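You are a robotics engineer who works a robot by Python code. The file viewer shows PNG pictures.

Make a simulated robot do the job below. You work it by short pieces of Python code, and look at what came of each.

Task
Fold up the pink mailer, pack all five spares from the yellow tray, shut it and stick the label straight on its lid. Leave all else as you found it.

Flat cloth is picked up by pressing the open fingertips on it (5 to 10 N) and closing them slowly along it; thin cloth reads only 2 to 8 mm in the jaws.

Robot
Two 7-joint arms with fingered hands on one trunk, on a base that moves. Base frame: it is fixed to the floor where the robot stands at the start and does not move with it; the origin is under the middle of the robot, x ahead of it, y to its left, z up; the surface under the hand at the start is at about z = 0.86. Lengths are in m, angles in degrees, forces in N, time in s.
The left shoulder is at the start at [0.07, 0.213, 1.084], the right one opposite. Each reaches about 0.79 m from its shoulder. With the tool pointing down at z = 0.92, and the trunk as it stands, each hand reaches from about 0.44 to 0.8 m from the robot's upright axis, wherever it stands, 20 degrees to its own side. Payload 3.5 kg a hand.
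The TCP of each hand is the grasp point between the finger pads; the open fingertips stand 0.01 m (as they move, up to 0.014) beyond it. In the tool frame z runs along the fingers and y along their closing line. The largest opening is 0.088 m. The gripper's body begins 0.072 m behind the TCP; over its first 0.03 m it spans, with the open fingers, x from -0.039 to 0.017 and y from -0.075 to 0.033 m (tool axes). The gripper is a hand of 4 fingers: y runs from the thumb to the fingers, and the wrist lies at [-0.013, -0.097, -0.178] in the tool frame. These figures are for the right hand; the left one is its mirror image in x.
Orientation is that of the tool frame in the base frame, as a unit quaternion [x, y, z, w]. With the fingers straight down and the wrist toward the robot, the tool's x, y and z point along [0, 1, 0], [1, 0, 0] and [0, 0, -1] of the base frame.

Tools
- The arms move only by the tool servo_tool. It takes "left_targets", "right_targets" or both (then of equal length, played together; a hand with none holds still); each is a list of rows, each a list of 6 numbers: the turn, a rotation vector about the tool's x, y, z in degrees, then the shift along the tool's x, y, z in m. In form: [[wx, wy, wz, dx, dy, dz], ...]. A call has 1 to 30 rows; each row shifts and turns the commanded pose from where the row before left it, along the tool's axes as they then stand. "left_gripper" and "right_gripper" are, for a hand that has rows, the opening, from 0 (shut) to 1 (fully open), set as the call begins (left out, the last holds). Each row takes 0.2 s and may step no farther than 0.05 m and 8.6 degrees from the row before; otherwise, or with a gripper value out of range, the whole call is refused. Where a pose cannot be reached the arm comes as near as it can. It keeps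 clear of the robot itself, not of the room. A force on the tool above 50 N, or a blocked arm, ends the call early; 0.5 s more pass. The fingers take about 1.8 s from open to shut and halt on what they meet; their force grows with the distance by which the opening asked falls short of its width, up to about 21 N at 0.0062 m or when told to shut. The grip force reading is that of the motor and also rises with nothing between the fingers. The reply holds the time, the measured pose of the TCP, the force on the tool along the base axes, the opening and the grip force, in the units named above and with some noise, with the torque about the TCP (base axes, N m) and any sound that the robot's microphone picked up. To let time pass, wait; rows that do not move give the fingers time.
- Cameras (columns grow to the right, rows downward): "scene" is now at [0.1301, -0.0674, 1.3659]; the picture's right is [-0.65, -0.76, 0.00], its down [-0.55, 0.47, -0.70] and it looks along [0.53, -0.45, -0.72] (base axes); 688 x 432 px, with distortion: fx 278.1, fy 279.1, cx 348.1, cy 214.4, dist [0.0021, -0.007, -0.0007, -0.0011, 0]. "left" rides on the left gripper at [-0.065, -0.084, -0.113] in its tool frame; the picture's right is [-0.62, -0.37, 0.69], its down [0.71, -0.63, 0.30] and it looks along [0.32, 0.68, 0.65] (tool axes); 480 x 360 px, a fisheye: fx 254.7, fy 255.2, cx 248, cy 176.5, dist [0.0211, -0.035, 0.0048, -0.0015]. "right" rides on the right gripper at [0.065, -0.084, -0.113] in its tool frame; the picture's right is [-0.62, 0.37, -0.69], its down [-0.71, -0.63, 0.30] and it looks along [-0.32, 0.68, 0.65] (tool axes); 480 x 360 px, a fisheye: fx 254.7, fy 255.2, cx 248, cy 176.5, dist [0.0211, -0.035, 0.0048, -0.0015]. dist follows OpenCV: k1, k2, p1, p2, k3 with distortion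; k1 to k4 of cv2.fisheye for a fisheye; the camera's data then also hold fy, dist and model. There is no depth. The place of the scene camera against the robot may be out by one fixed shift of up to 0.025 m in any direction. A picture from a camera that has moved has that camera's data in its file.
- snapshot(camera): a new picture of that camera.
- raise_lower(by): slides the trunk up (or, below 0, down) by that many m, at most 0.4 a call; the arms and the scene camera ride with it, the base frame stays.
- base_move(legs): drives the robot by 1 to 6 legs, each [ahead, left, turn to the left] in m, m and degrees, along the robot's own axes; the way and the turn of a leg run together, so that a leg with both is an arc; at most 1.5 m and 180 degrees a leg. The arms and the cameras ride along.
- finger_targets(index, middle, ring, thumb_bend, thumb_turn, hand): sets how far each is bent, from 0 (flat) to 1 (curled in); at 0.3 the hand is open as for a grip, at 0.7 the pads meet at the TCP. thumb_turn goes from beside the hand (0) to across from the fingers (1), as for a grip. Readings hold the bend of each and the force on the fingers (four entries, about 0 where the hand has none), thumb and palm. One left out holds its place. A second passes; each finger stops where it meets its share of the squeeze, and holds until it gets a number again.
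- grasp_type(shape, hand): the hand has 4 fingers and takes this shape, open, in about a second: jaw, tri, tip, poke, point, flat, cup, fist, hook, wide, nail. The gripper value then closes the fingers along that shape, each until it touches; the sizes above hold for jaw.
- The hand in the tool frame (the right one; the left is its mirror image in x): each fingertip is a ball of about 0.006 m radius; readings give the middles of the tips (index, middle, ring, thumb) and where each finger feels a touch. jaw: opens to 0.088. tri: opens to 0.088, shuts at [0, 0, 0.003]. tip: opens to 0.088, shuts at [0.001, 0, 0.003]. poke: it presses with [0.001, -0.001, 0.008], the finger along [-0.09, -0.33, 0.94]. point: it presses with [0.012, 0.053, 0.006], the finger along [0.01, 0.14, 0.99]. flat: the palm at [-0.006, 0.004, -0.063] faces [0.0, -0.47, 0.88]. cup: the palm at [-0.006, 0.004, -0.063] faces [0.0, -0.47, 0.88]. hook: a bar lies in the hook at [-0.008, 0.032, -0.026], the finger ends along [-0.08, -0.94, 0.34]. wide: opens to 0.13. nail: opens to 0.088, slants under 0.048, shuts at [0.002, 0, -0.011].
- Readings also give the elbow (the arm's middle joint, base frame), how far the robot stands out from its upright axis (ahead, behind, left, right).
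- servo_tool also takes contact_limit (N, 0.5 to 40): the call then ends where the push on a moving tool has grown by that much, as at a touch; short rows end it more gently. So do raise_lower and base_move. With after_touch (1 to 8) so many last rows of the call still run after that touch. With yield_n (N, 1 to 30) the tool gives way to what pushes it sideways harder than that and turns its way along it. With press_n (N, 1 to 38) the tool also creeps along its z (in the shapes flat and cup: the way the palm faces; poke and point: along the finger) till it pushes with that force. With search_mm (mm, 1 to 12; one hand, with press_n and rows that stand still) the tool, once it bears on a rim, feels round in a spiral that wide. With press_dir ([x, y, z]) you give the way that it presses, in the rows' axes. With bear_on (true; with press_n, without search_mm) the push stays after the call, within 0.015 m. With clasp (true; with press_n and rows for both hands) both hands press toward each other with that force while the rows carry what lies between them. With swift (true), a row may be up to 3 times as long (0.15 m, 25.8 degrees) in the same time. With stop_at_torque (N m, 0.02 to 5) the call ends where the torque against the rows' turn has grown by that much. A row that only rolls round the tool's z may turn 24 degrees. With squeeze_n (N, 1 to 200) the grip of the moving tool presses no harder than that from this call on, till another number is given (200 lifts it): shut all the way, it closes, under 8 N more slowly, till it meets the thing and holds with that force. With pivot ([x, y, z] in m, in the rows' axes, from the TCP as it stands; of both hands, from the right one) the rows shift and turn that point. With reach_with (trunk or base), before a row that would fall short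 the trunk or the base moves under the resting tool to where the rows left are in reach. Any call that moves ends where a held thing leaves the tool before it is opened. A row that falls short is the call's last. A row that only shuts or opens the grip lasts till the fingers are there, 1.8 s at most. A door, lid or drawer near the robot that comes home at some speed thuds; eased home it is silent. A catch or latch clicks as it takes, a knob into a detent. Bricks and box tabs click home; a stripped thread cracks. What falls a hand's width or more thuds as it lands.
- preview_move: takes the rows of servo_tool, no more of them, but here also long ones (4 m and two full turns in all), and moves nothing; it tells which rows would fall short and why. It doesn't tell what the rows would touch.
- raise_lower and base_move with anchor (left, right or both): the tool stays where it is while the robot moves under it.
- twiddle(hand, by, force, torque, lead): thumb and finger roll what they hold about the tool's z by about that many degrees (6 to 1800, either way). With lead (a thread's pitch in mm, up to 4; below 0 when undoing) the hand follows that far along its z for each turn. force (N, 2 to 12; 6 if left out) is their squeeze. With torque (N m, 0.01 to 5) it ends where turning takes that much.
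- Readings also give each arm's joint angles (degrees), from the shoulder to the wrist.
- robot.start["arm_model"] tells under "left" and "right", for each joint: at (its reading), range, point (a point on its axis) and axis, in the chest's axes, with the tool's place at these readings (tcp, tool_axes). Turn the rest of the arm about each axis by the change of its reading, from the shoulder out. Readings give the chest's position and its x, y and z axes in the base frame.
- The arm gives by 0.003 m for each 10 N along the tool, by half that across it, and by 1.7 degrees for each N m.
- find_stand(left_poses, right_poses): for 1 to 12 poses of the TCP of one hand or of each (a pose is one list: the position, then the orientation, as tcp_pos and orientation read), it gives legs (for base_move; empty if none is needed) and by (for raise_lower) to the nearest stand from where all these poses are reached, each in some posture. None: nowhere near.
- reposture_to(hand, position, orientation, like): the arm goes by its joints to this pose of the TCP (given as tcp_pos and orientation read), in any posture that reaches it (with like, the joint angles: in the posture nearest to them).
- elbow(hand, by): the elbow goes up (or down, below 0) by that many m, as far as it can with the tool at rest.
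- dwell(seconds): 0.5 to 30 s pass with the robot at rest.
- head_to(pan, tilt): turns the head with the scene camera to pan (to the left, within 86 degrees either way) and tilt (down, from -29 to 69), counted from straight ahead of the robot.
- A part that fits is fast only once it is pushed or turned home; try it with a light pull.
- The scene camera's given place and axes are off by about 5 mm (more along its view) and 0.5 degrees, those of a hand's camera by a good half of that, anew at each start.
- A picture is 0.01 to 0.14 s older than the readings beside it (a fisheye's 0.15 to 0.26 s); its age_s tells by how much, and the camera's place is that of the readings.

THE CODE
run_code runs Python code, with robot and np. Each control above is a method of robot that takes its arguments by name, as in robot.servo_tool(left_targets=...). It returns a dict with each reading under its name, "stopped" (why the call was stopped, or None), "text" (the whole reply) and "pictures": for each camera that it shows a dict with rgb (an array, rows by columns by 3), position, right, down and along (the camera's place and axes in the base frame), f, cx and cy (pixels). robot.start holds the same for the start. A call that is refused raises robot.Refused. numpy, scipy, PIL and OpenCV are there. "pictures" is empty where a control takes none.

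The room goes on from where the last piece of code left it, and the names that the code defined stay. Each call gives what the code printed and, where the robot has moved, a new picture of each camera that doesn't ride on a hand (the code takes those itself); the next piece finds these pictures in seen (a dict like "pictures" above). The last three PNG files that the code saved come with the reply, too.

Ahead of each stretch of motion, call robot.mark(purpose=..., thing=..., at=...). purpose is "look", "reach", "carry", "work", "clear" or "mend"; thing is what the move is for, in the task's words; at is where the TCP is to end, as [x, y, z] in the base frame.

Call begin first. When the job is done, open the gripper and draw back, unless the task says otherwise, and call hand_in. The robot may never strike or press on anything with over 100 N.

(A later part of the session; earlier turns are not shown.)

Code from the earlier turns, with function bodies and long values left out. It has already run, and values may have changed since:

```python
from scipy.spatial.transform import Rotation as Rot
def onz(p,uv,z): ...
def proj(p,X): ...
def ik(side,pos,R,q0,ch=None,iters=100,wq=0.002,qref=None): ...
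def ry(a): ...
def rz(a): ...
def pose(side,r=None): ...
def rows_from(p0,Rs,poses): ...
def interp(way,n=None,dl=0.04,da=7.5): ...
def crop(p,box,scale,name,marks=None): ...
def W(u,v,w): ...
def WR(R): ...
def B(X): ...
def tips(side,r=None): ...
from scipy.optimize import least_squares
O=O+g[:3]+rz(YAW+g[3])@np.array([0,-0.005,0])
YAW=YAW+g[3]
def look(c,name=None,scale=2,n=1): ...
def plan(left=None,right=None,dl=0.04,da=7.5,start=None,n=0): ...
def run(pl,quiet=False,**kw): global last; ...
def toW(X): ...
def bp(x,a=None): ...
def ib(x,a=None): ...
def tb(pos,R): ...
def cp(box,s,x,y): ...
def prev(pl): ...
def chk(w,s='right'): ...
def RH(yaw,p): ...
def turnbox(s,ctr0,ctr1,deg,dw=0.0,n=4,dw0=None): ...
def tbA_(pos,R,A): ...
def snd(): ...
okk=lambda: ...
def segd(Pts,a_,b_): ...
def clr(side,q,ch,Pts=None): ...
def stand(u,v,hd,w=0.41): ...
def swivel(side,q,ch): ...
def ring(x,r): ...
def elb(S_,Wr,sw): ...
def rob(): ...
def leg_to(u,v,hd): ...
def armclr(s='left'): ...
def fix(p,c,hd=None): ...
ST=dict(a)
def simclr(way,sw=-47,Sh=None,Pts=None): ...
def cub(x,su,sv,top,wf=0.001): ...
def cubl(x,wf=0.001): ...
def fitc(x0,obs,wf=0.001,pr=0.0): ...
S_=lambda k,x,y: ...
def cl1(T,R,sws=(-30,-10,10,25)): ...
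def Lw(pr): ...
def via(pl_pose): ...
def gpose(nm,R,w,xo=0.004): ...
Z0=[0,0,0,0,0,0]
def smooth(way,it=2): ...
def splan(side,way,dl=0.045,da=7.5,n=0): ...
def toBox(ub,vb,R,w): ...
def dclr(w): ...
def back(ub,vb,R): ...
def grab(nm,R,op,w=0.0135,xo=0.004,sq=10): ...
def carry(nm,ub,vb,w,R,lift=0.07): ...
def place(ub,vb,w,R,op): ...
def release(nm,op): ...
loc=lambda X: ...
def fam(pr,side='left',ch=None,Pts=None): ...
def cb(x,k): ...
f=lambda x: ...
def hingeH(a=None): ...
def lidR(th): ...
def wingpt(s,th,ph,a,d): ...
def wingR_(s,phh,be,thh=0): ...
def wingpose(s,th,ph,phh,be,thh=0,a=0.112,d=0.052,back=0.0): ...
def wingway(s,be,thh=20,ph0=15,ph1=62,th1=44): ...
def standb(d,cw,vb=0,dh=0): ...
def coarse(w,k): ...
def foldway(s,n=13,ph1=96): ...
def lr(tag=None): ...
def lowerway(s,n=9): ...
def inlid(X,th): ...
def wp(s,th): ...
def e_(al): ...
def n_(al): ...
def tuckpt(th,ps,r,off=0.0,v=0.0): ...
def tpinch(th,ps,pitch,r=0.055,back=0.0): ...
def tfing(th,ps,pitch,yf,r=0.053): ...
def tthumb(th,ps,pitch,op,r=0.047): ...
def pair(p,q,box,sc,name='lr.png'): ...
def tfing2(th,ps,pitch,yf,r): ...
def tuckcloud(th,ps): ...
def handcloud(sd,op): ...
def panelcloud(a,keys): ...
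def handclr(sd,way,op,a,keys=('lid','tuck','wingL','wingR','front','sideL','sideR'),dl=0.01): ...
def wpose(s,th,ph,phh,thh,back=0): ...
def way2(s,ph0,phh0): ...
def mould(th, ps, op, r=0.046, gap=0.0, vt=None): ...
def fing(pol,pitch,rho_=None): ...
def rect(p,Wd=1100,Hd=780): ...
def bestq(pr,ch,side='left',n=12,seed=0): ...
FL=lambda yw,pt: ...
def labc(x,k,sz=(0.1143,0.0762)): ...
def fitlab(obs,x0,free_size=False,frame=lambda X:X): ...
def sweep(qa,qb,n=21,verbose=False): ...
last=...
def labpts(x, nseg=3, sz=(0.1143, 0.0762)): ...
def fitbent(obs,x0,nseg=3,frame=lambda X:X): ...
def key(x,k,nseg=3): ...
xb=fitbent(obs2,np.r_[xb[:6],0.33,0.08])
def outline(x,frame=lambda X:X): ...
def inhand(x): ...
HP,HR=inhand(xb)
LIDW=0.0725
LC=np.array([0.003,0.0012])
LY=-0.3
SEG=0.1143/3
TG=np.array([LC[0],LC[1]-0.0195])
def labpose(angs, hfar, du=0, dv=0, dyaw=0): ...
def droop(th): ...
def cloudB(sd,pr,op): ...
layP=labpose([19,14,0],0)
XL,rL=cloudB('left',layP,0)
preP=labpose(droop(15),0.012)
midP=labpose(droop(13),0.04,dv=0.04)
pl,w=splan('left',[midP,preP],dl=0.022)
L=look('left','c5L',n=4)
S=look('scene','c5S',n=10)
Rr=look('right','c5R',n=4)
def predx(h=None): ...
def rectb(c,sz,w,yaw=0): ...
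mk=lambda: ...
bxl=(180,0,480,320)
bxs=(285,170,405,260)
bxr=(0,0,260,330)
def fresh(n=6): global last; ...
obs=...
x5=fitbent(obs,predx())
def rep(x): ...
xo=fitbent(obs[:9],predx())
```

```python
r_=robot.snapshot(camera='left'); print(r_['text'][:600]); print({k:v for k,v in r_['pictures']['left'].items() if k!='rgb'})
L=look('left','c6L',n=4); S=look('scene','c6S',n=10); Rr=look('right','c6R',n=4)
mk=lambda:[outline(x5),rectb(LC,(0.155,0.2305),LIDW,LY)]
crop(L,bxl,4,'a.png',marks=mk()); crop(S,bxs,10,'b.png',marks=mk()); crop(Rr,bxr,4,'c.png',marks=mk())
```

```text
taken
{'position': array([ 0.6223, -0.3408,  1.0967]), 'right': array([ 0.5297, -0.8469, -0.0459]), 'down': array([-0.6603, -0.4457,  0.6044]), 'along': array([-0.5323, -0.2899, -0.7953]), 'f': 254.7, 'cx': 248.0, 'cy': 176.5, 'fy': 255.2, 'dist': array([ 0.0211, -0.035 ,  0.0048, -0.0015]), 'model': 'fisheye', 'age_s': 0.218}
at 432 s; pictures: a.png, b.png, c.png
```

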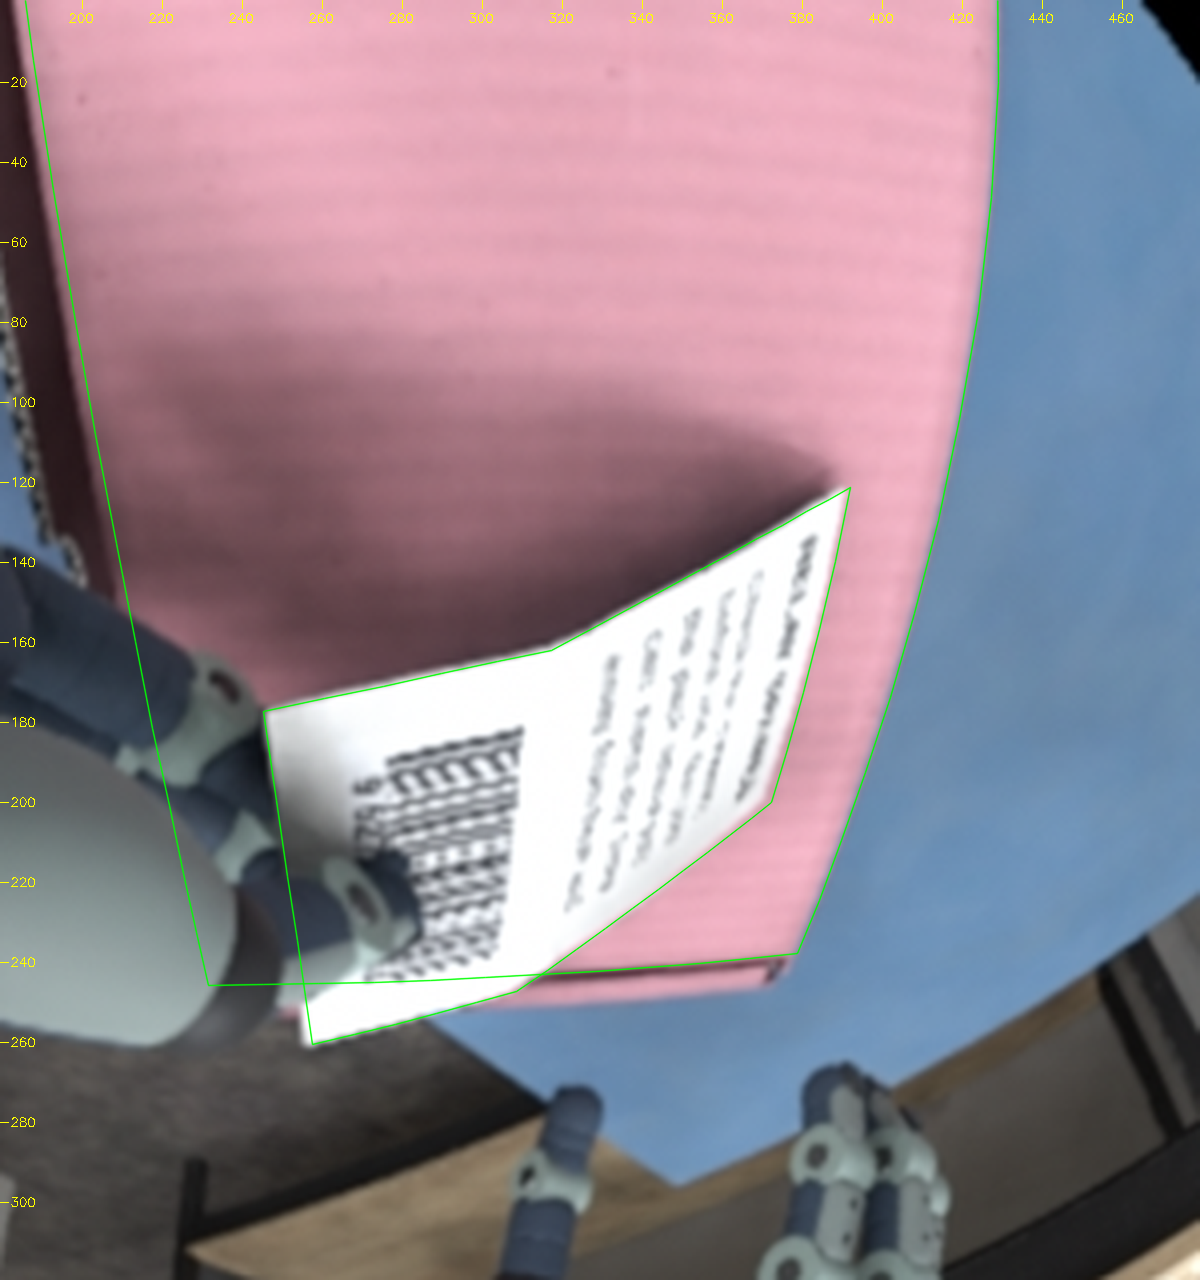

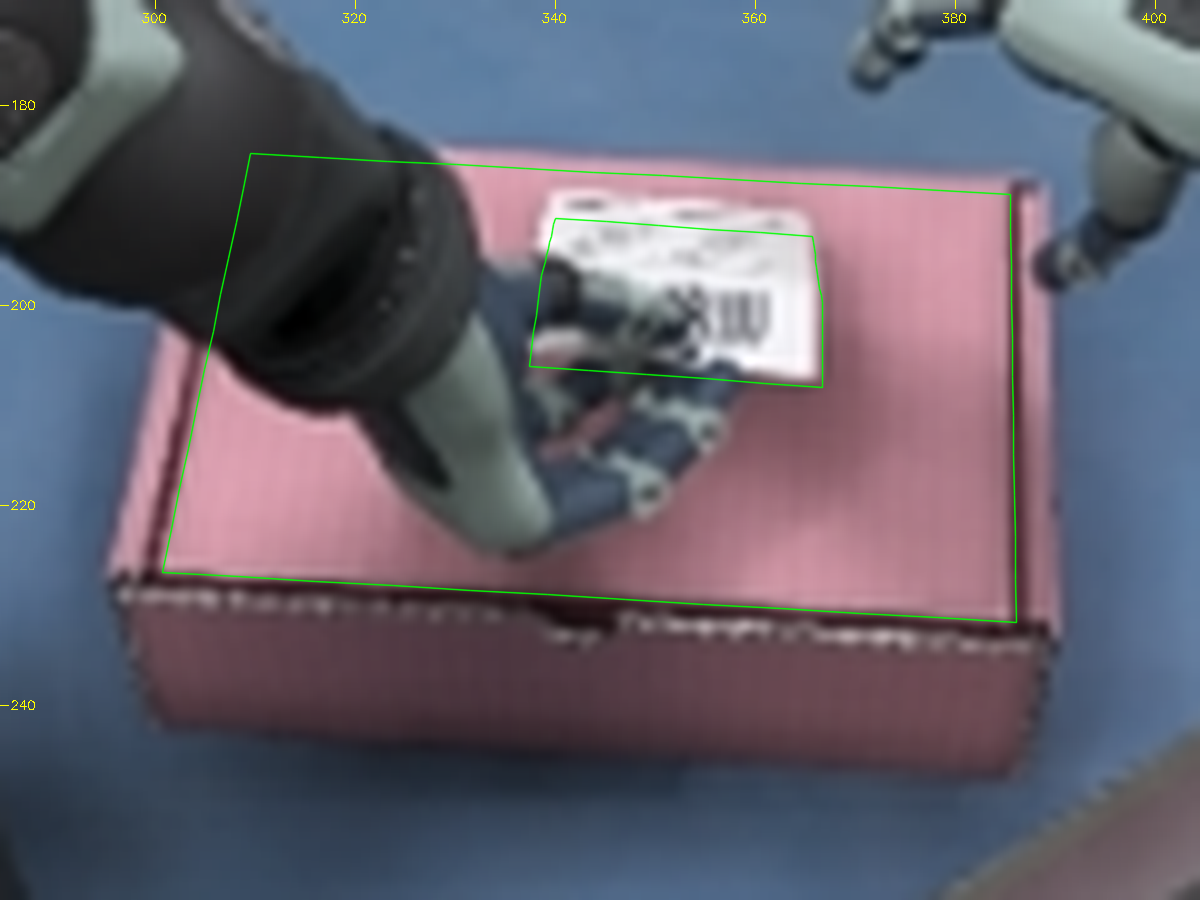

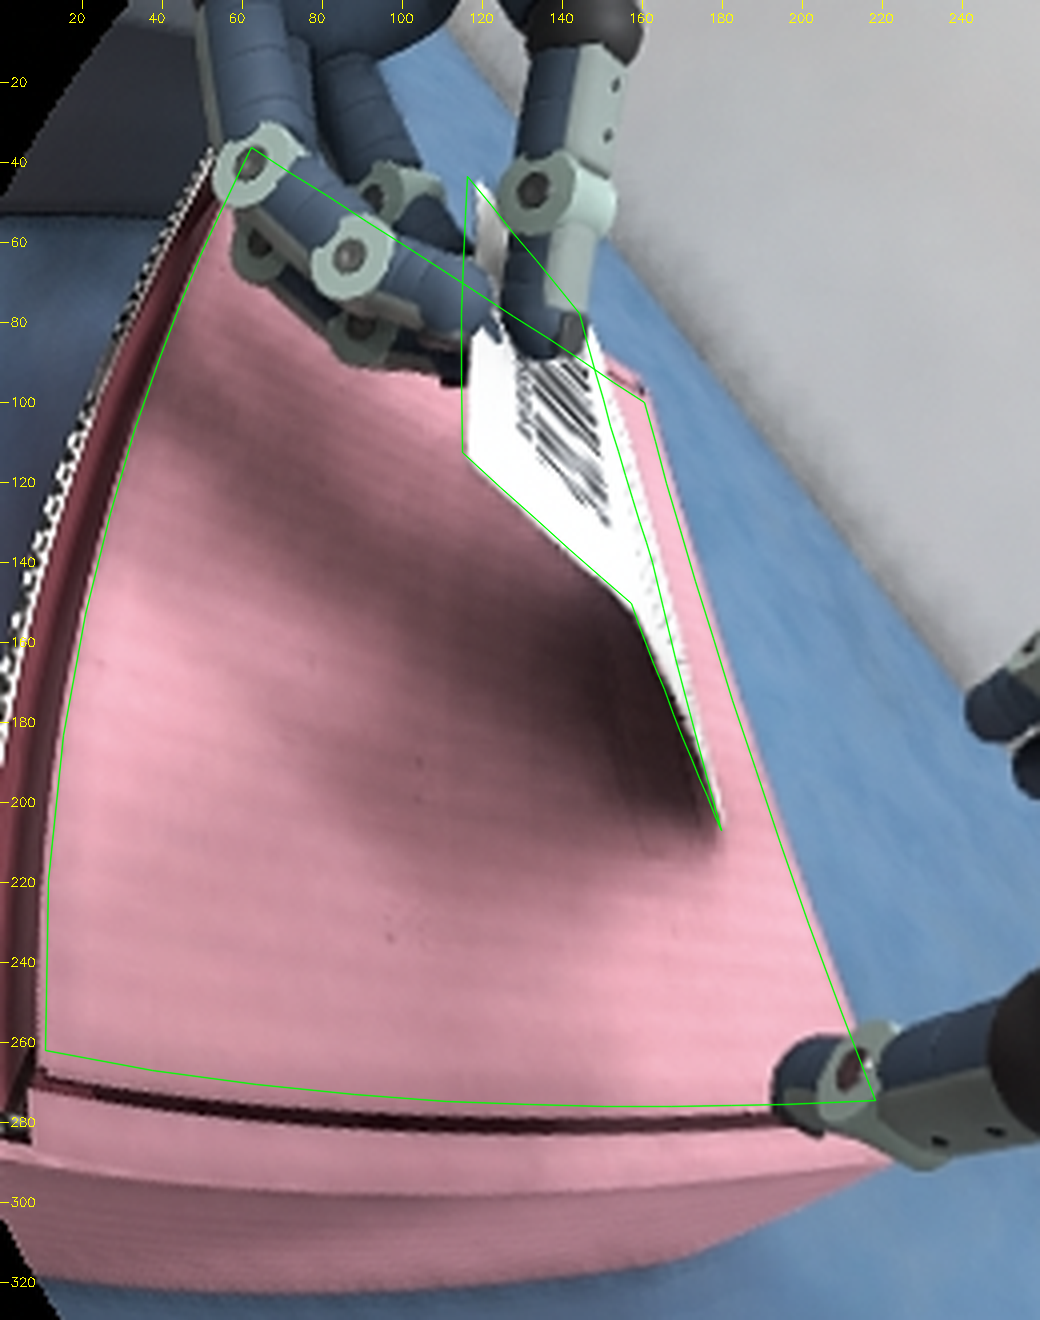

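```python
def tcp_from_cam(side,n=4):
    ps=[robot.snapshot(camera=side)['pictures'][side] for i in range(n)]
    m=1 if side=='left' else -1
    A=np.array([[-0.62,-0.37*m,0.69*m],[0.71*m,-0.63,0.30],[0.32*m,0.68,0.65]]).T
    U,_,Vt=np.linalg.svd(A); A=U@Vt
    C=np.mean([np.stack([p['right'],p['down'],p['along']],1) for p in ps],0); R=C@A.T
    return np.mean([p['position'] for p in ps],0)-R@np.array([-0.065*m,-0.084,-0.113]),R,[p['position'] for p in ps]
pc,Rc_,ps=tcp_from_cam('left'); print(ib(B(pc)),ib(B(pose('left')[0])),np.degrees(Rot.from_matrix(pose('left')[1].T@Rc_).as_rotvec()),np.std(ps,0))
# edge points of the lid: (camera, edge, pixel)
ed=[(L,'back',cp(bxl,4,998,20)),(L,'back',cp(bxl,4,978,330)),(L,'back',cp(bxl,4,912,660)),(L,'back',cp(bxl,4,800,945)),
(L,'front',cp(bxl,4,20,30)),(L,'front',cp(bxl,4,68,330)),(L,'front',cp(bxl,4,116,590)),
(L,'right',cp(bxl,4,560,972)),(L,'right',cp(bxl,4,775,959)),
(S,'back',cp(bxs,10,500,152)),(S,'back',cp(bxs,10,990,180)),(S,'front',cp(bxs,10,250,574)),(S,'front',cp(bxs,10,950,615)),
(S,'left',cp(bxs,10,176,500)),(S,'left',cp(bxs,10,203,360)),(S,'right',cp(bxs,10,1010,220)),(S,'right',cp(bxs,10,1014,590)),
(Rr,'front',cp(bxr,4,39,1000)),(Rr,'front',cp(bxr,4,58,700)),(Rr,'front',cp(bxr,4,140,370)),(Rr,'front',cp(bxr,4,205,205)),
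(Rr,'right',cp(bxr,4,60,1075)),(Rr,'right',cp(bxr,4,450,1118)),(Rr,'right',cp(bxr,4,760,1113)),
(Rr,'back',cp(bxr,4,655,410)),(Rr,'back',cp(bxr,4,745,720)),(Rr,'back',cp(bxr,4,850,1015))]
ob=[(L,'FL',cp(bxl,4,848,485),1),(L,'FR',cp(bxl,4,768,799),1),(L,'NR',cp(bxl,4,304,1046),1),(L,'NL',cp(bxl,4,264,710),1),(L,'ML',cp(bxl,4,555,649),0.3),(L,'MR',cp(bxl,4,512,995),0.3),
(S,'FL',cp(bxs,10,555,195),1),(S,'FR',cp(bxs,10,809,209),1),(S,'NR',cp(bxs,10,818,377),1),
(Rr,'NL',cp(bxr,4,477,180),0.6),(Rr,'NR',cp(bxr,4,467,460),0.6),(Rr,'MR',cp(bxr,4,637,617),0.6),(Rr,'FR',cp(bxr,4,724,832),0.6)]
def adj(p,d):
    q=dict(p); Rm=Rot.from_rotvec(d[3:]).as_matrix(); q['position']=p['position']+d[:3]
    for k in ('right','down','along'): q[k]=Rm@p[k]
    return q
def lidedge(z,e):
    c=np.r_[z[0],z[1],z[2]]; Rm=rz(z[3])@ry(z[6]); t=np.linspace(-1.2,1.2,400)
    a={'back':(np.ones(400),t),'front':(-np.ones(400),t),'left':(t,np.ones(400)),'right':(t,-np.ones(400))}[e]
    Xb=c+np.stack([a[0]*z[4]/2,a[1]*z[5]/2,0*t],1)@Rm.T
    return (Xb@rz(ST['yaw']).T+[ST['u'],ST['v'],0])@rz(YAW).T+O
def edist(p,X,uv):
    U=proj(p,X); i=min(max(np.argmin(np.linalg.norm(U-uv,axis=1)),1),398); t=U[i+1]-U[i-1]; t/=np.linalg.norm(t); d=np.array(uv)-U[i]; return t[0]*d[1]-t[1]*d[0]
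cams=[L,S,Rr]
def f(v):
    x=v[:8]; z=v[8:15]; D=v[15:].reshape(3,6); cc={id(p):adj(p,d) for p,d in zip(cams,D)}
    r=[(proj(cc[id(p)],toW(key(x,k)))[0]-uv)*wt*2 for p,k,uv,wt in ob]
    r.append([edist(cc[id(p)],lidedge(z,e),uv)*2 for p,e,uv in ed])
    r.append((D[:,:3]/0.003).ravel()); r.append((D[:,3:]/0.007).ravel()); r.append([(z[2]-LIDW)/0.001,z[6]/0.7,(x[7]-0.08)/0.04])
    return np.concatenate(r)
v0=np.r_[x5,LC,LIDW,LY,0.155,0.2305,0,np.zeros(18)]
sol=least_squares(f,v0,x_scale=np.r_[[.001]*3+[.02]*5,[.001]*3,0.5,.001,.001,0.5,([.002]*3+[.005]*3)*3]); v=sol.x
print(sol.fun.round(1)); print('lid',v[8:15]); print(v[15:].reshape(3,6)); x6=v[:8]; print(np.degrees(x6[3:])); rep(x6); print(inhand(x6))
```

```text
[-0.0349 -0.0166  0.1292] [-0.0333 -0.0175  0.1286] [-0.2767  0.0374 -0.0428] [0. 0. 0.]
[ 0.8  0.7 -0.3  1.   1.8 -1.  -0.6 -0.2 -0.5 -0.2  0.  -0.8 -0.5  1.2  0.2  2.7  0.6 -1.1 -0.6 -2.1  0.5  0.6 -0.3 -1.  -0.4  0.7 -1.5 -0.   3.5 -2.2  0.3
  0.6  0.5 -0.4  0.9 -0.8 -1.3 -0.3 -0.4  0.1 -0.2  0.4  0.1  1.6 -0.3 -1.5 -2.6 -1.7  1.1  1.   1.9 -0.2 -0.2 -0.5 -0.5  0.5 -0.  -0.3 -0.2  0.6  0.7  0.2
  0.6 -0.9  0.8  0.3  0.6  0.2 -0.7  0.7 -1.  -0.2 -1.  -0.1]
lid [ 0.003   0.0004  0.0723 -0.0644  0.1583  0.2297 -0.707 ]
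[[-0.0016 -0.0014  0.0014  0.0042 -0.0063  0.0054]
 [-0.0001 -0.0008 -0.0006  0.0024  0.0044  0.0013]
 [ 0.0017  0.0022  0.0006 -0.0047  0.0049 -0.0068]]
[  7.9047  13.4284 -38.7818  17.6899   4.4199]
[[-0.0433  0.0174  0.1331]
 [-0.0065  0.018   0.1232]
 [ 0.0256  0.0191  0.1027]
 [ 0.056   0.0204  0.0797]] [[-0.043  -0.0587  0.1293]
 [-0.0062 -0.0581  0.1194]
 [ 0.0259 -0.057   0.0988]
 [ 0.0562 -0.0557  0.0759]]
yaw 0.2 roll 2.88 far mid [ 0.0561 -0.0177  0.0778] target [ 0.0602 -0.0183]
(array([ 0.0094,  0.0013, -0.0048]), array([[-0.7165, -0.6955,  0.053 ],
       [-0.1484,  0.0777, -0.9859],
       [ 0.6816, -0.7143, -0.1589]]))
at 432 s; pictures: none, as the robot has not moved
```

```python
LC=np.array([0.003,0.0004]); LY=-0.1; LIDW=0.0723; TG=np.array([LC[0]-0.0005,LC[1]-0.0195])
HP,HR=inhand(x6)
def elast(th,H):
    k=0.10
    def ang(N):
        a2=th+17; a3=a2+4
        for i in range(60):
            c2,c3=np.cos(np.radians([a2,a3])); a2=0.5*a2+0.5*(th+(1.5*c2+0.5*c3-N*(c2+c3))/k); a3=0.5*a3+0.5*(a2+(0.5-N)*c3/k)
        return [th,a2,a3]
    from scipy.optimize import brentq
    g=lambda N:SEG*np.sin(np.radians(ang(N))).sum()-H
    return ang(0) if g(0)<0 else ang(brentq(g,0,3))
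way=[labpose([14.5,32,36.5],0.0)]
for th,H in ((16.5,0.046),(18.5,0.038),(20.5,0.031),(22,0.026)):
    a=elast(th,H); way.append(labpose(a,0)); print(np.round(a,1),ib(B(way[-1][0])))
layP=way[-1]; X,r_=cloudB('left',layP,0); print('clear',(X[:12,2]-r_[:12]-LIDW).round(3))
RP=RH(50,74); th_t=np.array([0,-0.007,0.003])
def rpose(u,v,h,R=None):
    R=RP if R is None else R
    return tb(np.array([u,v,LIDW+0.006+h])-R@th_t,R)
hovR2=rpose(0.041,TG[1],0.016)
wr=smooth([pose('right'),rpose(0.043,TG[1]-0.025,0.045,RH(50,70)),hovR2])
pl=plan(left=way,right=wr[1:],n=10)
if prev(pl):
    robot.mark(purpose='carry',thing='label',at=[float(x) for x in layP[0]])
    run(pl,right_gripper=0); print(ib(B(layP[0])),ib(B(pose('left')[0])),ib(B(tips('right')[3])))
L=look('left','c7L',n=3); S=look('scene','c7S',n=8); Rr=look('right','c7R',n=3)
mk=lambda:[rectb(LC,(0.158,0.23),LIDW,LY),rectb(TG,(0.1143,0.0762),LIDW,LY)]
crop(L,(150,0,480,330),3,'a.png',marks=mk()); crop(S,bxs,8,'b.png',marks=mk()); crop(Rr,(0,0,480,360),3,'c.png',marks=mk())
```

```text
[16.5 27.1 27.9] [-0.0347 -0.016   0.1154]
[18.5 21.5 18.3] [-0.0384 -0.016   0.107 ]
[20.5 16.8 10.1] [-0.0404 -0.016   0.0997]
[22.  13.5  4.3] [-0.0412 -0.016   0.0944]
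clear [0.008 0.005 0.006 0.014 0.012 0.01  0.01  0.018 0.017 0.014 0.015 0.023]
10 rows: ['every row is in reach']
t 435.2 stopped: None
  left tcpB [-0.006   0.1171  0.0967] F_B [-0.3 -0.7  0.2] w 0.0002 ff [4.6, 2.1, 0.1, 0.1, 7.0, 0.0] q [ 85  18  76  68  44 -16 104]
     tips [[-0.0014, 0.1172, 0.0911], [-0.0157, 0.1156, 0.0948], [-0.0271, 0.1142, 0.1044], [-0.0034, 0.1126, 0.099]]
  right tcpB [0.0585 0.0636 0.0987] F_B [0.4 0.2 0.6] w 0.0002 ff [0.0, 0.0, 0.0, 0.0, 0.0, 0.0] q [ 95   4  25  53 -16  -9 -49]
     tips [[0.0607, 0.0688, 0.0956], [0.0624, 0.0545, 0.0961], [0.0653, 0.042, 0.0988], [0.0548, 0.0633, 0.0955]]
  ! left joints allow a turn about the tool's z of: [170.0, -140.0]
  ! right joints allow a turn about the tool's z of: [50.0, -20.0]
  ! stops so far: 1, the hardest at 52 N
[-0.0412 -0.016   0.0944] [-0.0405 -0.015   0.0967] [ 0.0406 -0.0176  0.0955]
at 435 s; pictures: scene, a.png, b.png, c.png
```

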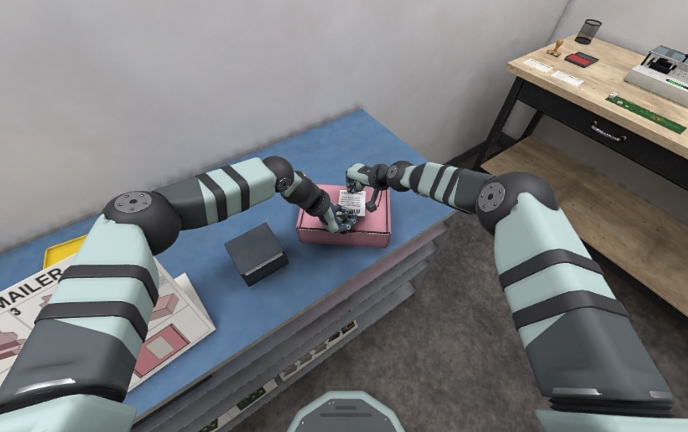

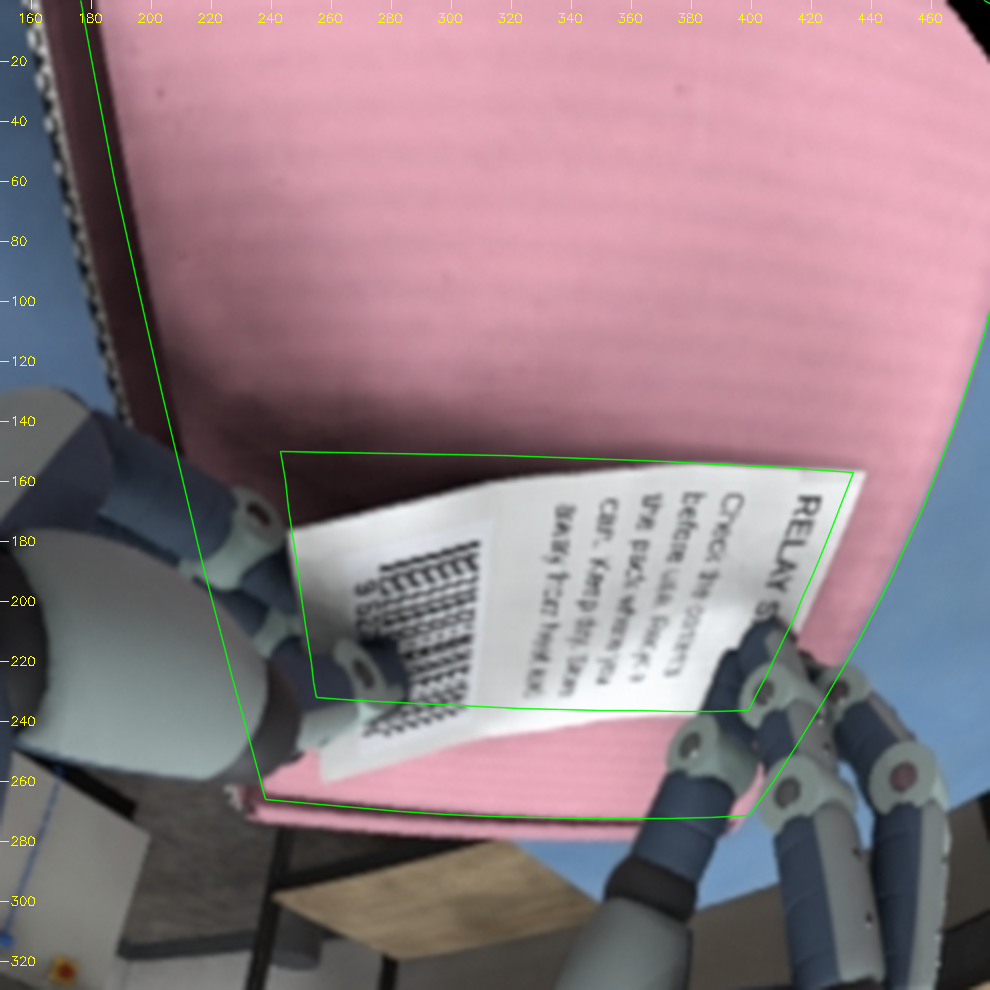

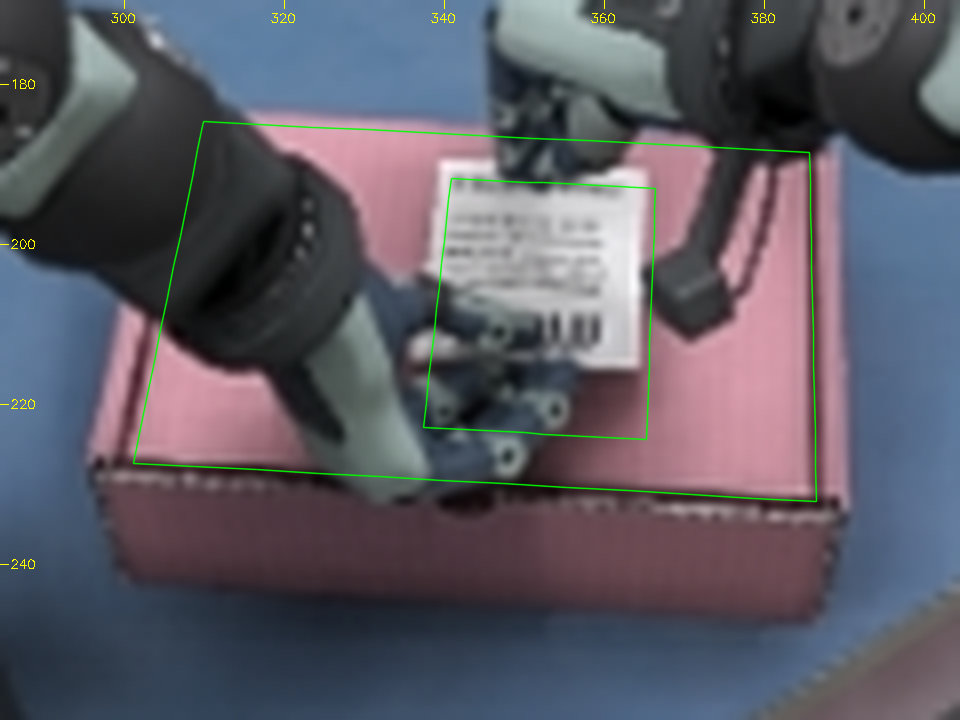

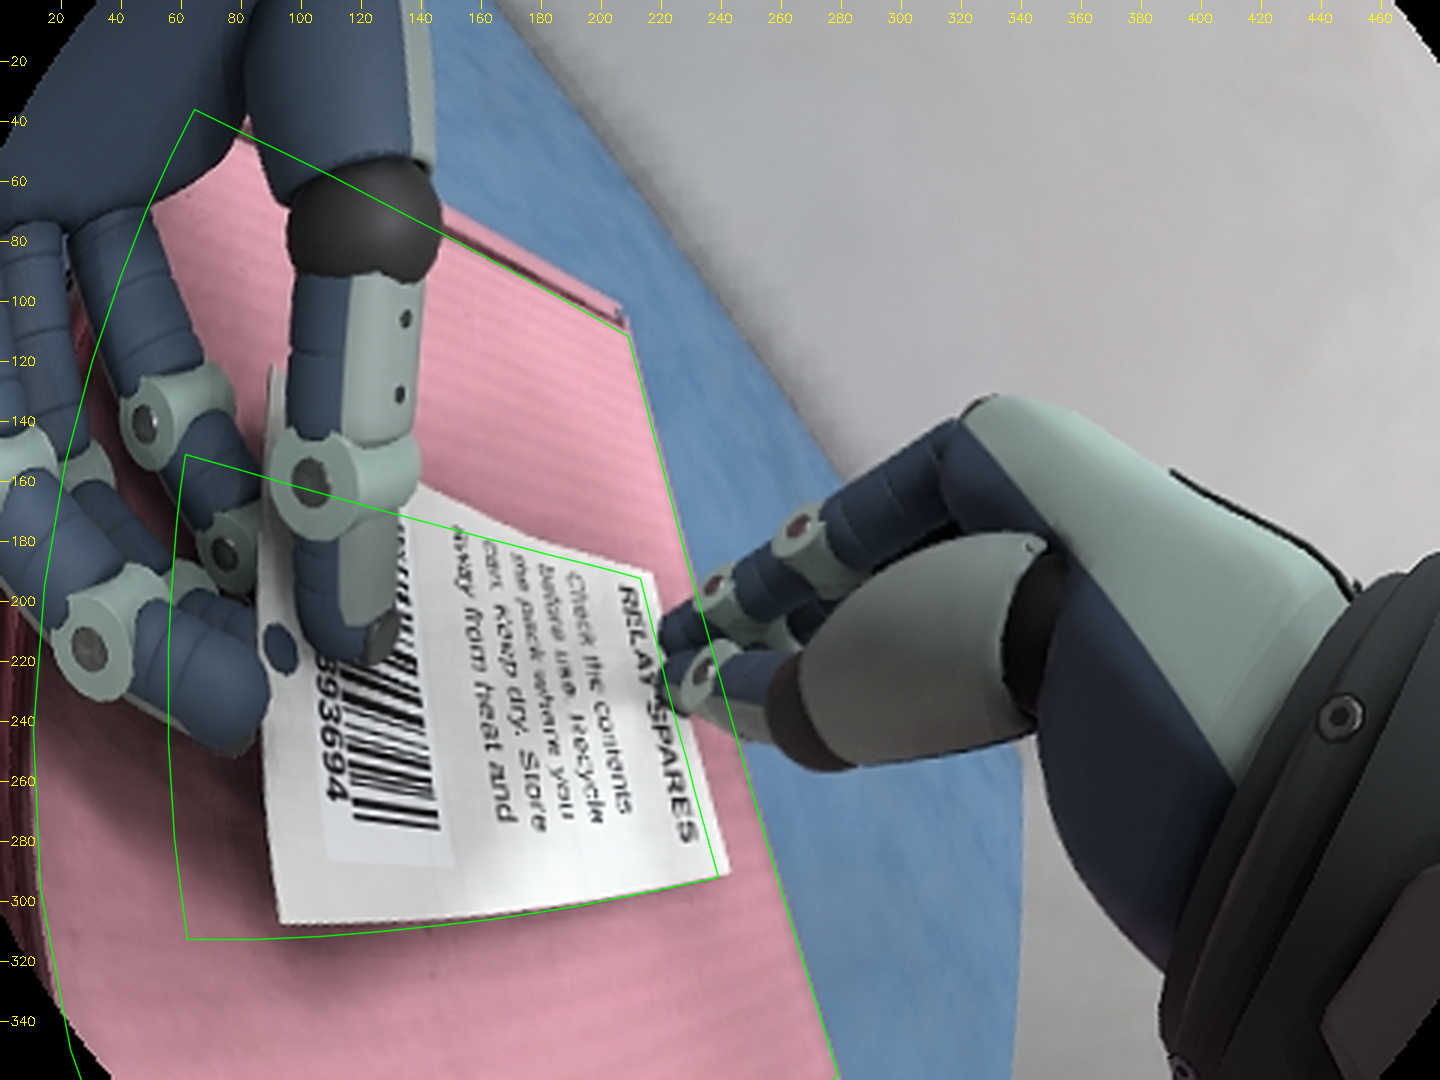

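```python
def onl(p,box,s,x,y,w=None): return ib(B(onz(p,cp(box,s,x,y),W(0,0,LIDW if w is None else w)[2])[0]))[:2].round(4)
bR=(0,0,480,360); bL=(150,0,480,330)
print('R: FL',onl(Rr,bR,3,655,572),'FR',onl(Rr,bR,3,731,873),'back',onl(Rr,bR,3,632,335),onl(Rr,bR,3,762,850),onl(Rr,bR,3,838,1070),'left',onl(Rr,bR,3,450,229),onl(Rr,bR,3,620,329),'front',onl(Rr,bR,3,32,950))
print('L: FL',onl(L,bL,3,865,471),'back',onl(L,bL,3,985,330),onl(L,bL,3,860,660),'front',onl(L,bL,3,98,20),onl(L,bL,3,185,450),'right',onl(L,bL,3,275,804),onl(L,bL,3,640,822))
print('S: FL',onl(S,bxs,8,441,160),'FR',onl(S,bxs,8,646,171),'back',onl(S,bxs,8,300,118),onl(S,bxs,8,670,139),'left',onl(S,bxs,8,133,462),'right',onl(S,bxs,8,813,495))
ob=[(L,'FL',cp(bL,3,865,471),1),(L,'NL',cp(bL,3,288,529),1),(L,'NR',cp(bL,3,322,782),1),(L,'ML',cp(bL,3,487,483),0.3),(L,'MR',cp(bL,3,480,739),0.3),
(Rr,'FL',cp(bR,3,655,572),0.7),(Rr,'FR',cp(bR,3,731,873),0.7),(Rr,'NR',cp(bR,3,281,923),0.7),(Rr,'NL',cp(bR,3,270,365),0.7),
(S,'FL',cp(bxs,8,441,160),1),(S,'NR',cp(bxs,8,639,368),1)]
x7=fitbent(ob,predx(np.radians([-8,-9]))); rep(x7)
```

```text
R: FL [0.0663 0.0218] FR [ 0.0645 -0.0571] back [0.0848 0.117 ] [ 0.079  -0.0533] [ 0.0824 -0.1136] left [0.008  0.1195] [0.0787 0.1165] front [-0.0787 -0.0599]
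L: FL [0.0627 0.0193] back [0.0821 0.0533] [ 0.0861 -0.0376] front [-0.0734  0.1007] [-0.0738  0.0192] right [-0.0733 -0.1172] [ 0.0441 -0.1172]
S: FL [0.0683 0.0233] FR [ 0.0679 -0.0537] back [0.0862 0.0787] [ 0.0848 -0.0623] left [-0.0756  0.1155] right [-0.0739 -0.1136]
[-0.0142  0.1202  0.0974] [  7.6  23.1 -39.2 -18.    0. ] res [ 0.3  0.7 -0.5  0.9  0.4 -0.2  1.3 -0.2 -0.6 -0.2 -1.2  0.2  0.1 -0.9  0.1 -1.4 -0.1  1.   0.9  1.3  0.9  1.5]
[[-0.0487  0.0203  0.097 ]
 [-0.0138  0.0201  0.0816]
 [ 0.0241  0.02    0.0777]
 [ 0.062   0.0199  0.0739]] [[-0.0488 -0.0559  0.0979]
 [-0.0139 -0.0561  0.0825]
 [ 0.024  -0.0562  0.0786]
 [ 0.0619 -0.0563  0.0747]]
yaw -0.08 roll -0.67 far mid [ 0.0619 -0.0182  0.0743] target [ 0.0597 -0.0191]
at 435 s; pictures: none, as the robot has not moved
```

```python
def shiftb(pr,d): return pr[0]+WR(rz(ST['yaw']))@np.array(d,float),pr[1]
pL=pose('left'); l1=shiftb(pL,[-0.003,-0.001,-0.004])
pR=pose('right'); r1=rpose(0.040,TG[1],0.004)
robot.mark(purpose='work',thing='label',at=[float(x) for x in rpose(0.040,TG[1],0)[0]])
run(plan(left=[l1],right=[r1],n=3),quiet=True)
print(ib(B(pose('left')[0])),ib(B(tips('right')[3])),last['left_ft_force'],last['right_ft_force'])
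dn=(pose('right')[1].T@np.array([0,0,-1.0])).tolist()
run(dict(right_targets=[Z0]*6),press_n=8,press_dir=dn,bear_on=True)
print(last['text'][:200]); print(ib(B(tips('right')[3])),last.get('right_mean force'))
L=look('left','c8L',n=3); S=look('scene','c8S',n=8); Rr=look('right','c8R',n=3)
crop(L,bL,3,'a.png',marks=mk()); crop(Rr,bR,3,'c.png',marks=mk())
```

```text
[-0.0435 -0.0155  0.0923] [ 0.0422 -0.017   0.083 ] [0.1, -0.6, -0.3] [0.2, 0.9, -1.2]
t 438.5 stopped: None
  left tcpB [-0.009   0.1186  0.0924] F_B [ 2.2 -0.4 -0.7] w 0.0002 ff [4.1, 2.3, 0.0, 0.0, 6.8, 0.0] q [ 85  18  76  68  43 -15 104]
     tips [[-0.0043, 0.1187, 0.0868], [-0.0186, 0.1172, 0.0905], [-0.03, 0.1157, 0.1001], [-0.006, 0.1138, 0.0943]]
  right tcpB [0.0578 0.0656 0.0844] F_B [-3.3 -0.6  7.8] w 0.0002 ff [0.1, 0.0, 0.0, 0.0, 12.9, 0.1] q [ 93   4  25  50 -17  -9 -49]
     tips [[0.0612, 0.0714, 0.0816], [0.0617, 0.0565, 0.0818], [0.0646, 0.044, 0.0846], [0.0541, 0.0652, 0.0814]]
  ! right joints allow a turn about the tool's z of: [80.0, -20.0]
  ! stops so far: 1, the hardest at 52 N
time: 438.5
left_tcp_pos: [0.5219, -0.3954, 0.9552]
left_orientation: [-0.044, 0.836, -0.52, -0.166]
left_ft_force: [2.0, -0.9, -0.7]
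left_mean force: [1.42, -1.09, -0.1]
left_wrist_torque: [-0.02, -0
[ 0.0389 -0.0166  0.0814] [-2.22, 0.78, 6.47]
at 445 s; pictures: scene, c8R.png, a.png, c.png
```

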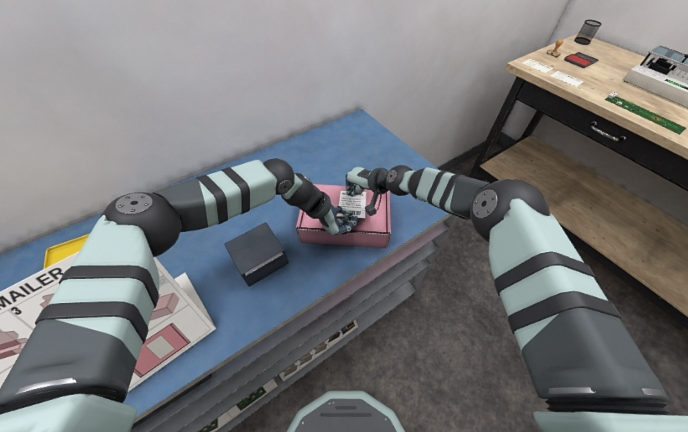

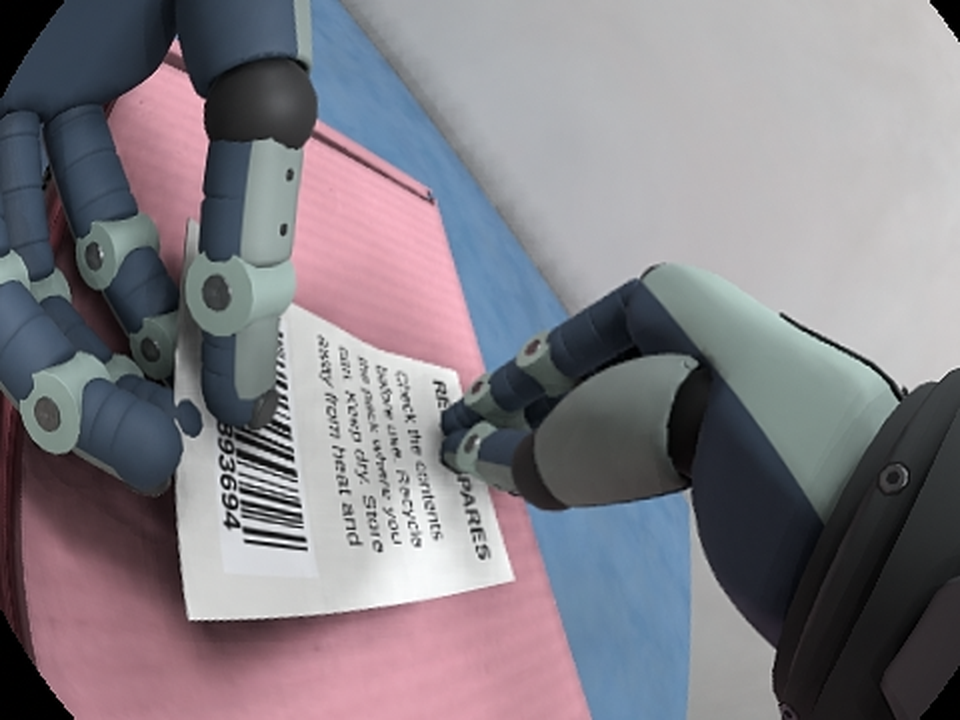

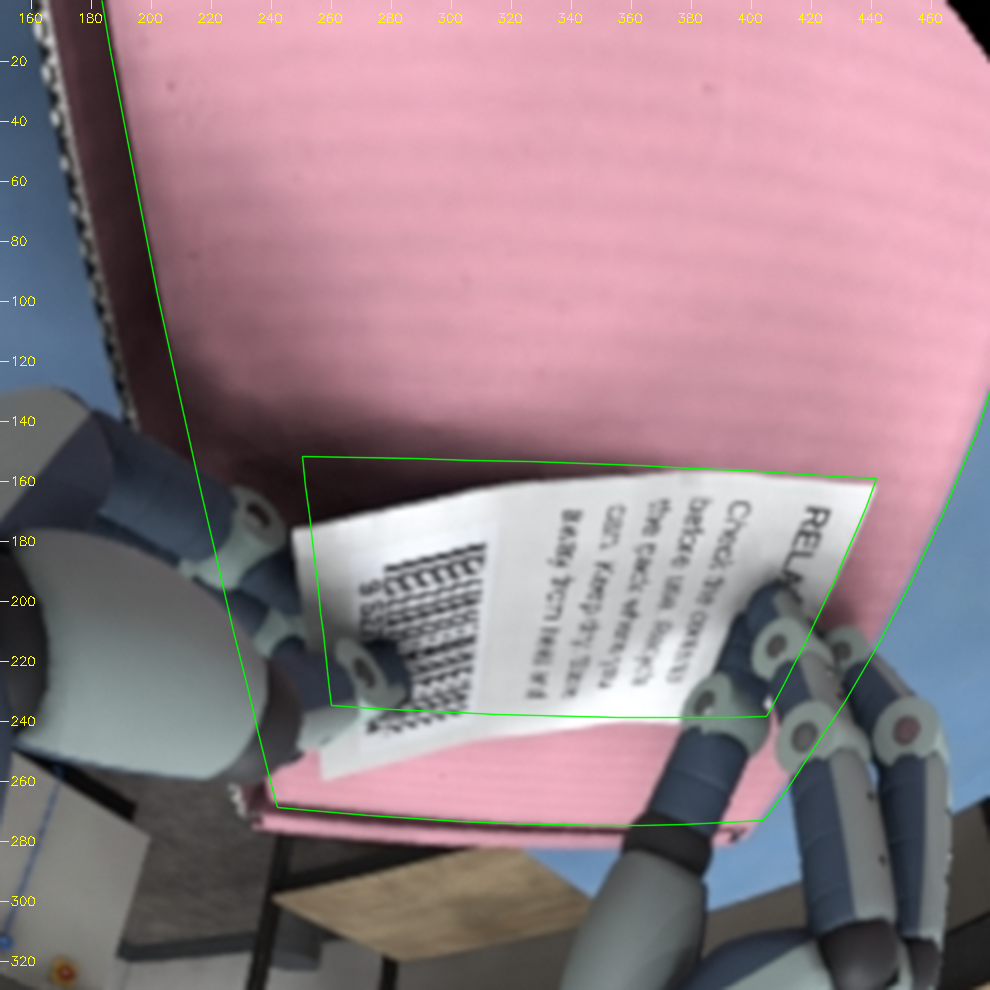

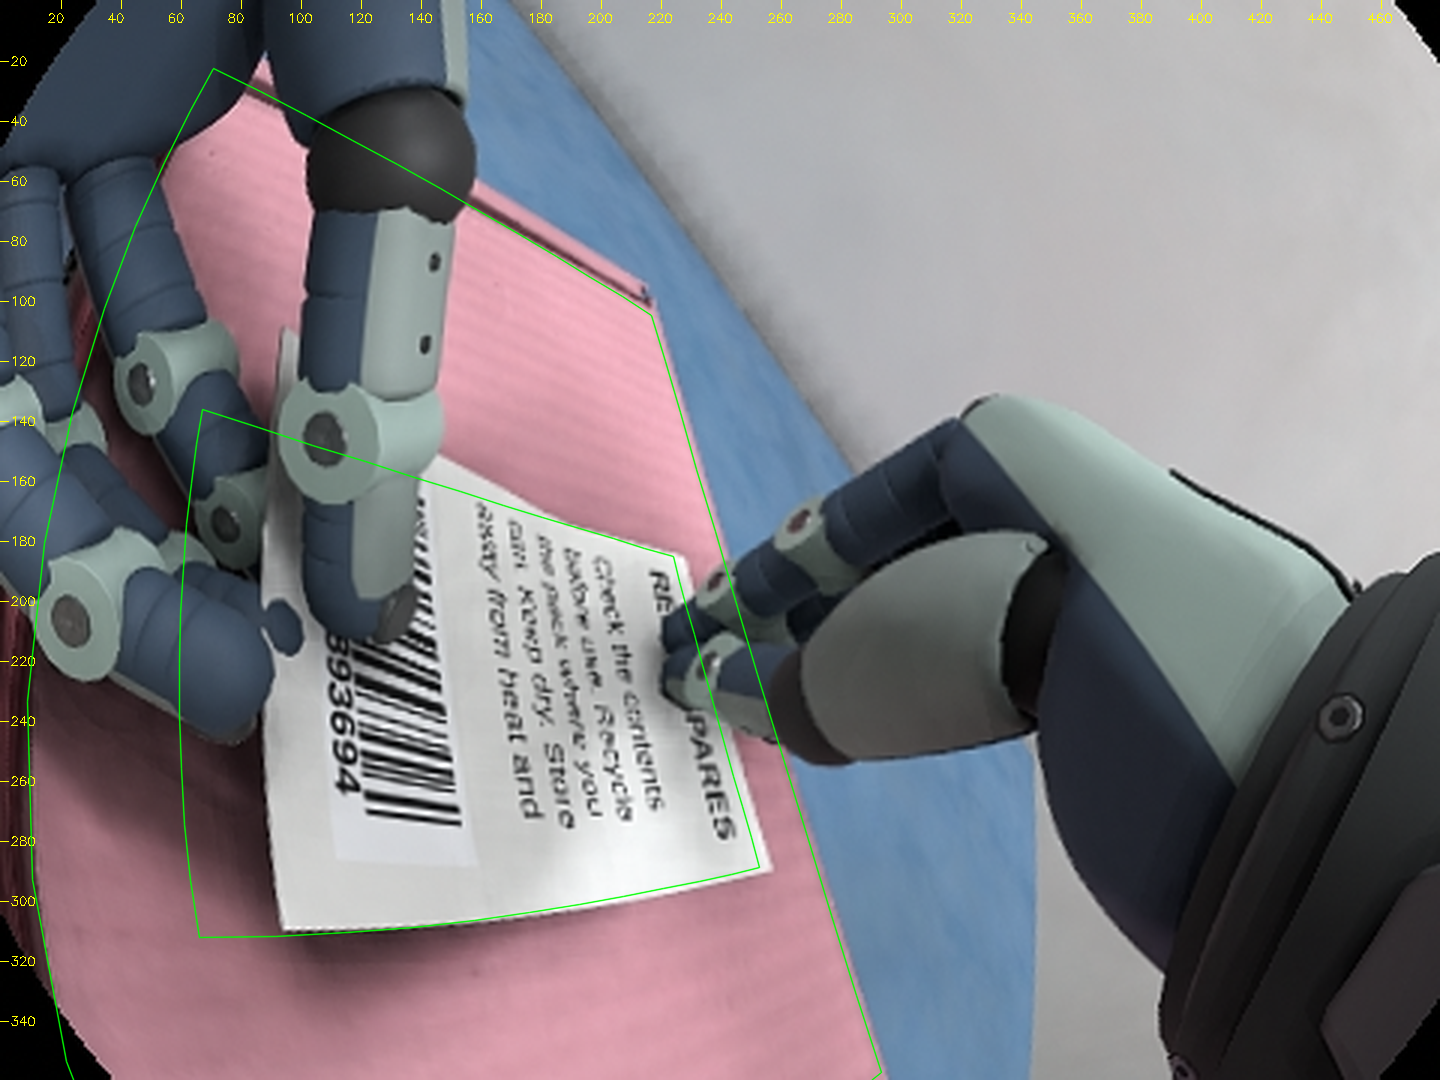

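```python
pL=pose('left')
o1=shiftb(pL,[0,0,0.003]); o2=shiftb(pL,[-0.010,0.002,0.005]); o3=shiftb(pL,[-0.024,0.005,0.005]); o4=shiftb(pL,[-0.040,0.010,0.010])
rows=rows_from(pL[0],pL[1],[o1,o1,o2,o3,o4])
robot.mark(purpose='clear',thing='label',at=[float(x) for x in o4[0]])
pl=dict(left_targets=rows)
if prev(pl): run(pl,left_gripper=0.11)
L=look('left','c9L',n=3); S=look('scene','c9S',n=8); Rr=look('right','c9R',n=3)
crop(L,bL,3,'a.png',marks=mk()); crop(Rr,bR,3,'c.png',marks=mk())
```

```text
5 rows: ['every row is in reach']
t 447.3 stopped: None
  left tcpB [-0.0338  0.1512  0.1022] F_B [ 0.5 -0.2 -0.5] w 0.0148 ff [0.0, 0.0, 0.0, 0.0, 0.0, 0.0] q [ 86  26  78  84  44  -9 108]
     tips [[-0.0331, 0.1544, 0.0884], [-0.0478, 0.1531, 0.0928], [-0.0607, 0.1542, 0.0979], [-0.0294, 0.1434, 0.1122]]
  right tcpB [0.0589 0.065  0.0848] F_B [-2.   0.6  7.3] w 0.0002 ff [0.0, 0.0, 0.0, 0.0, 13.1, 0.1] q [ 92   3  25  50 -17  -9 -49]
     tips [[0.0629, 0.0705, 0.0828], [0.0628, 0.0559, 0.0823], [0.0657, 0.0435, 0.0851], [0.0576, 0.0643, 0.0821]]
  ! left joints allow a turn about the tool's z of: [140.0, -130.0]
  ! stops so far: 1, the hardest at 52 N
at 453 s; pictures: scene, c9R.png, a.png, c.png
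```

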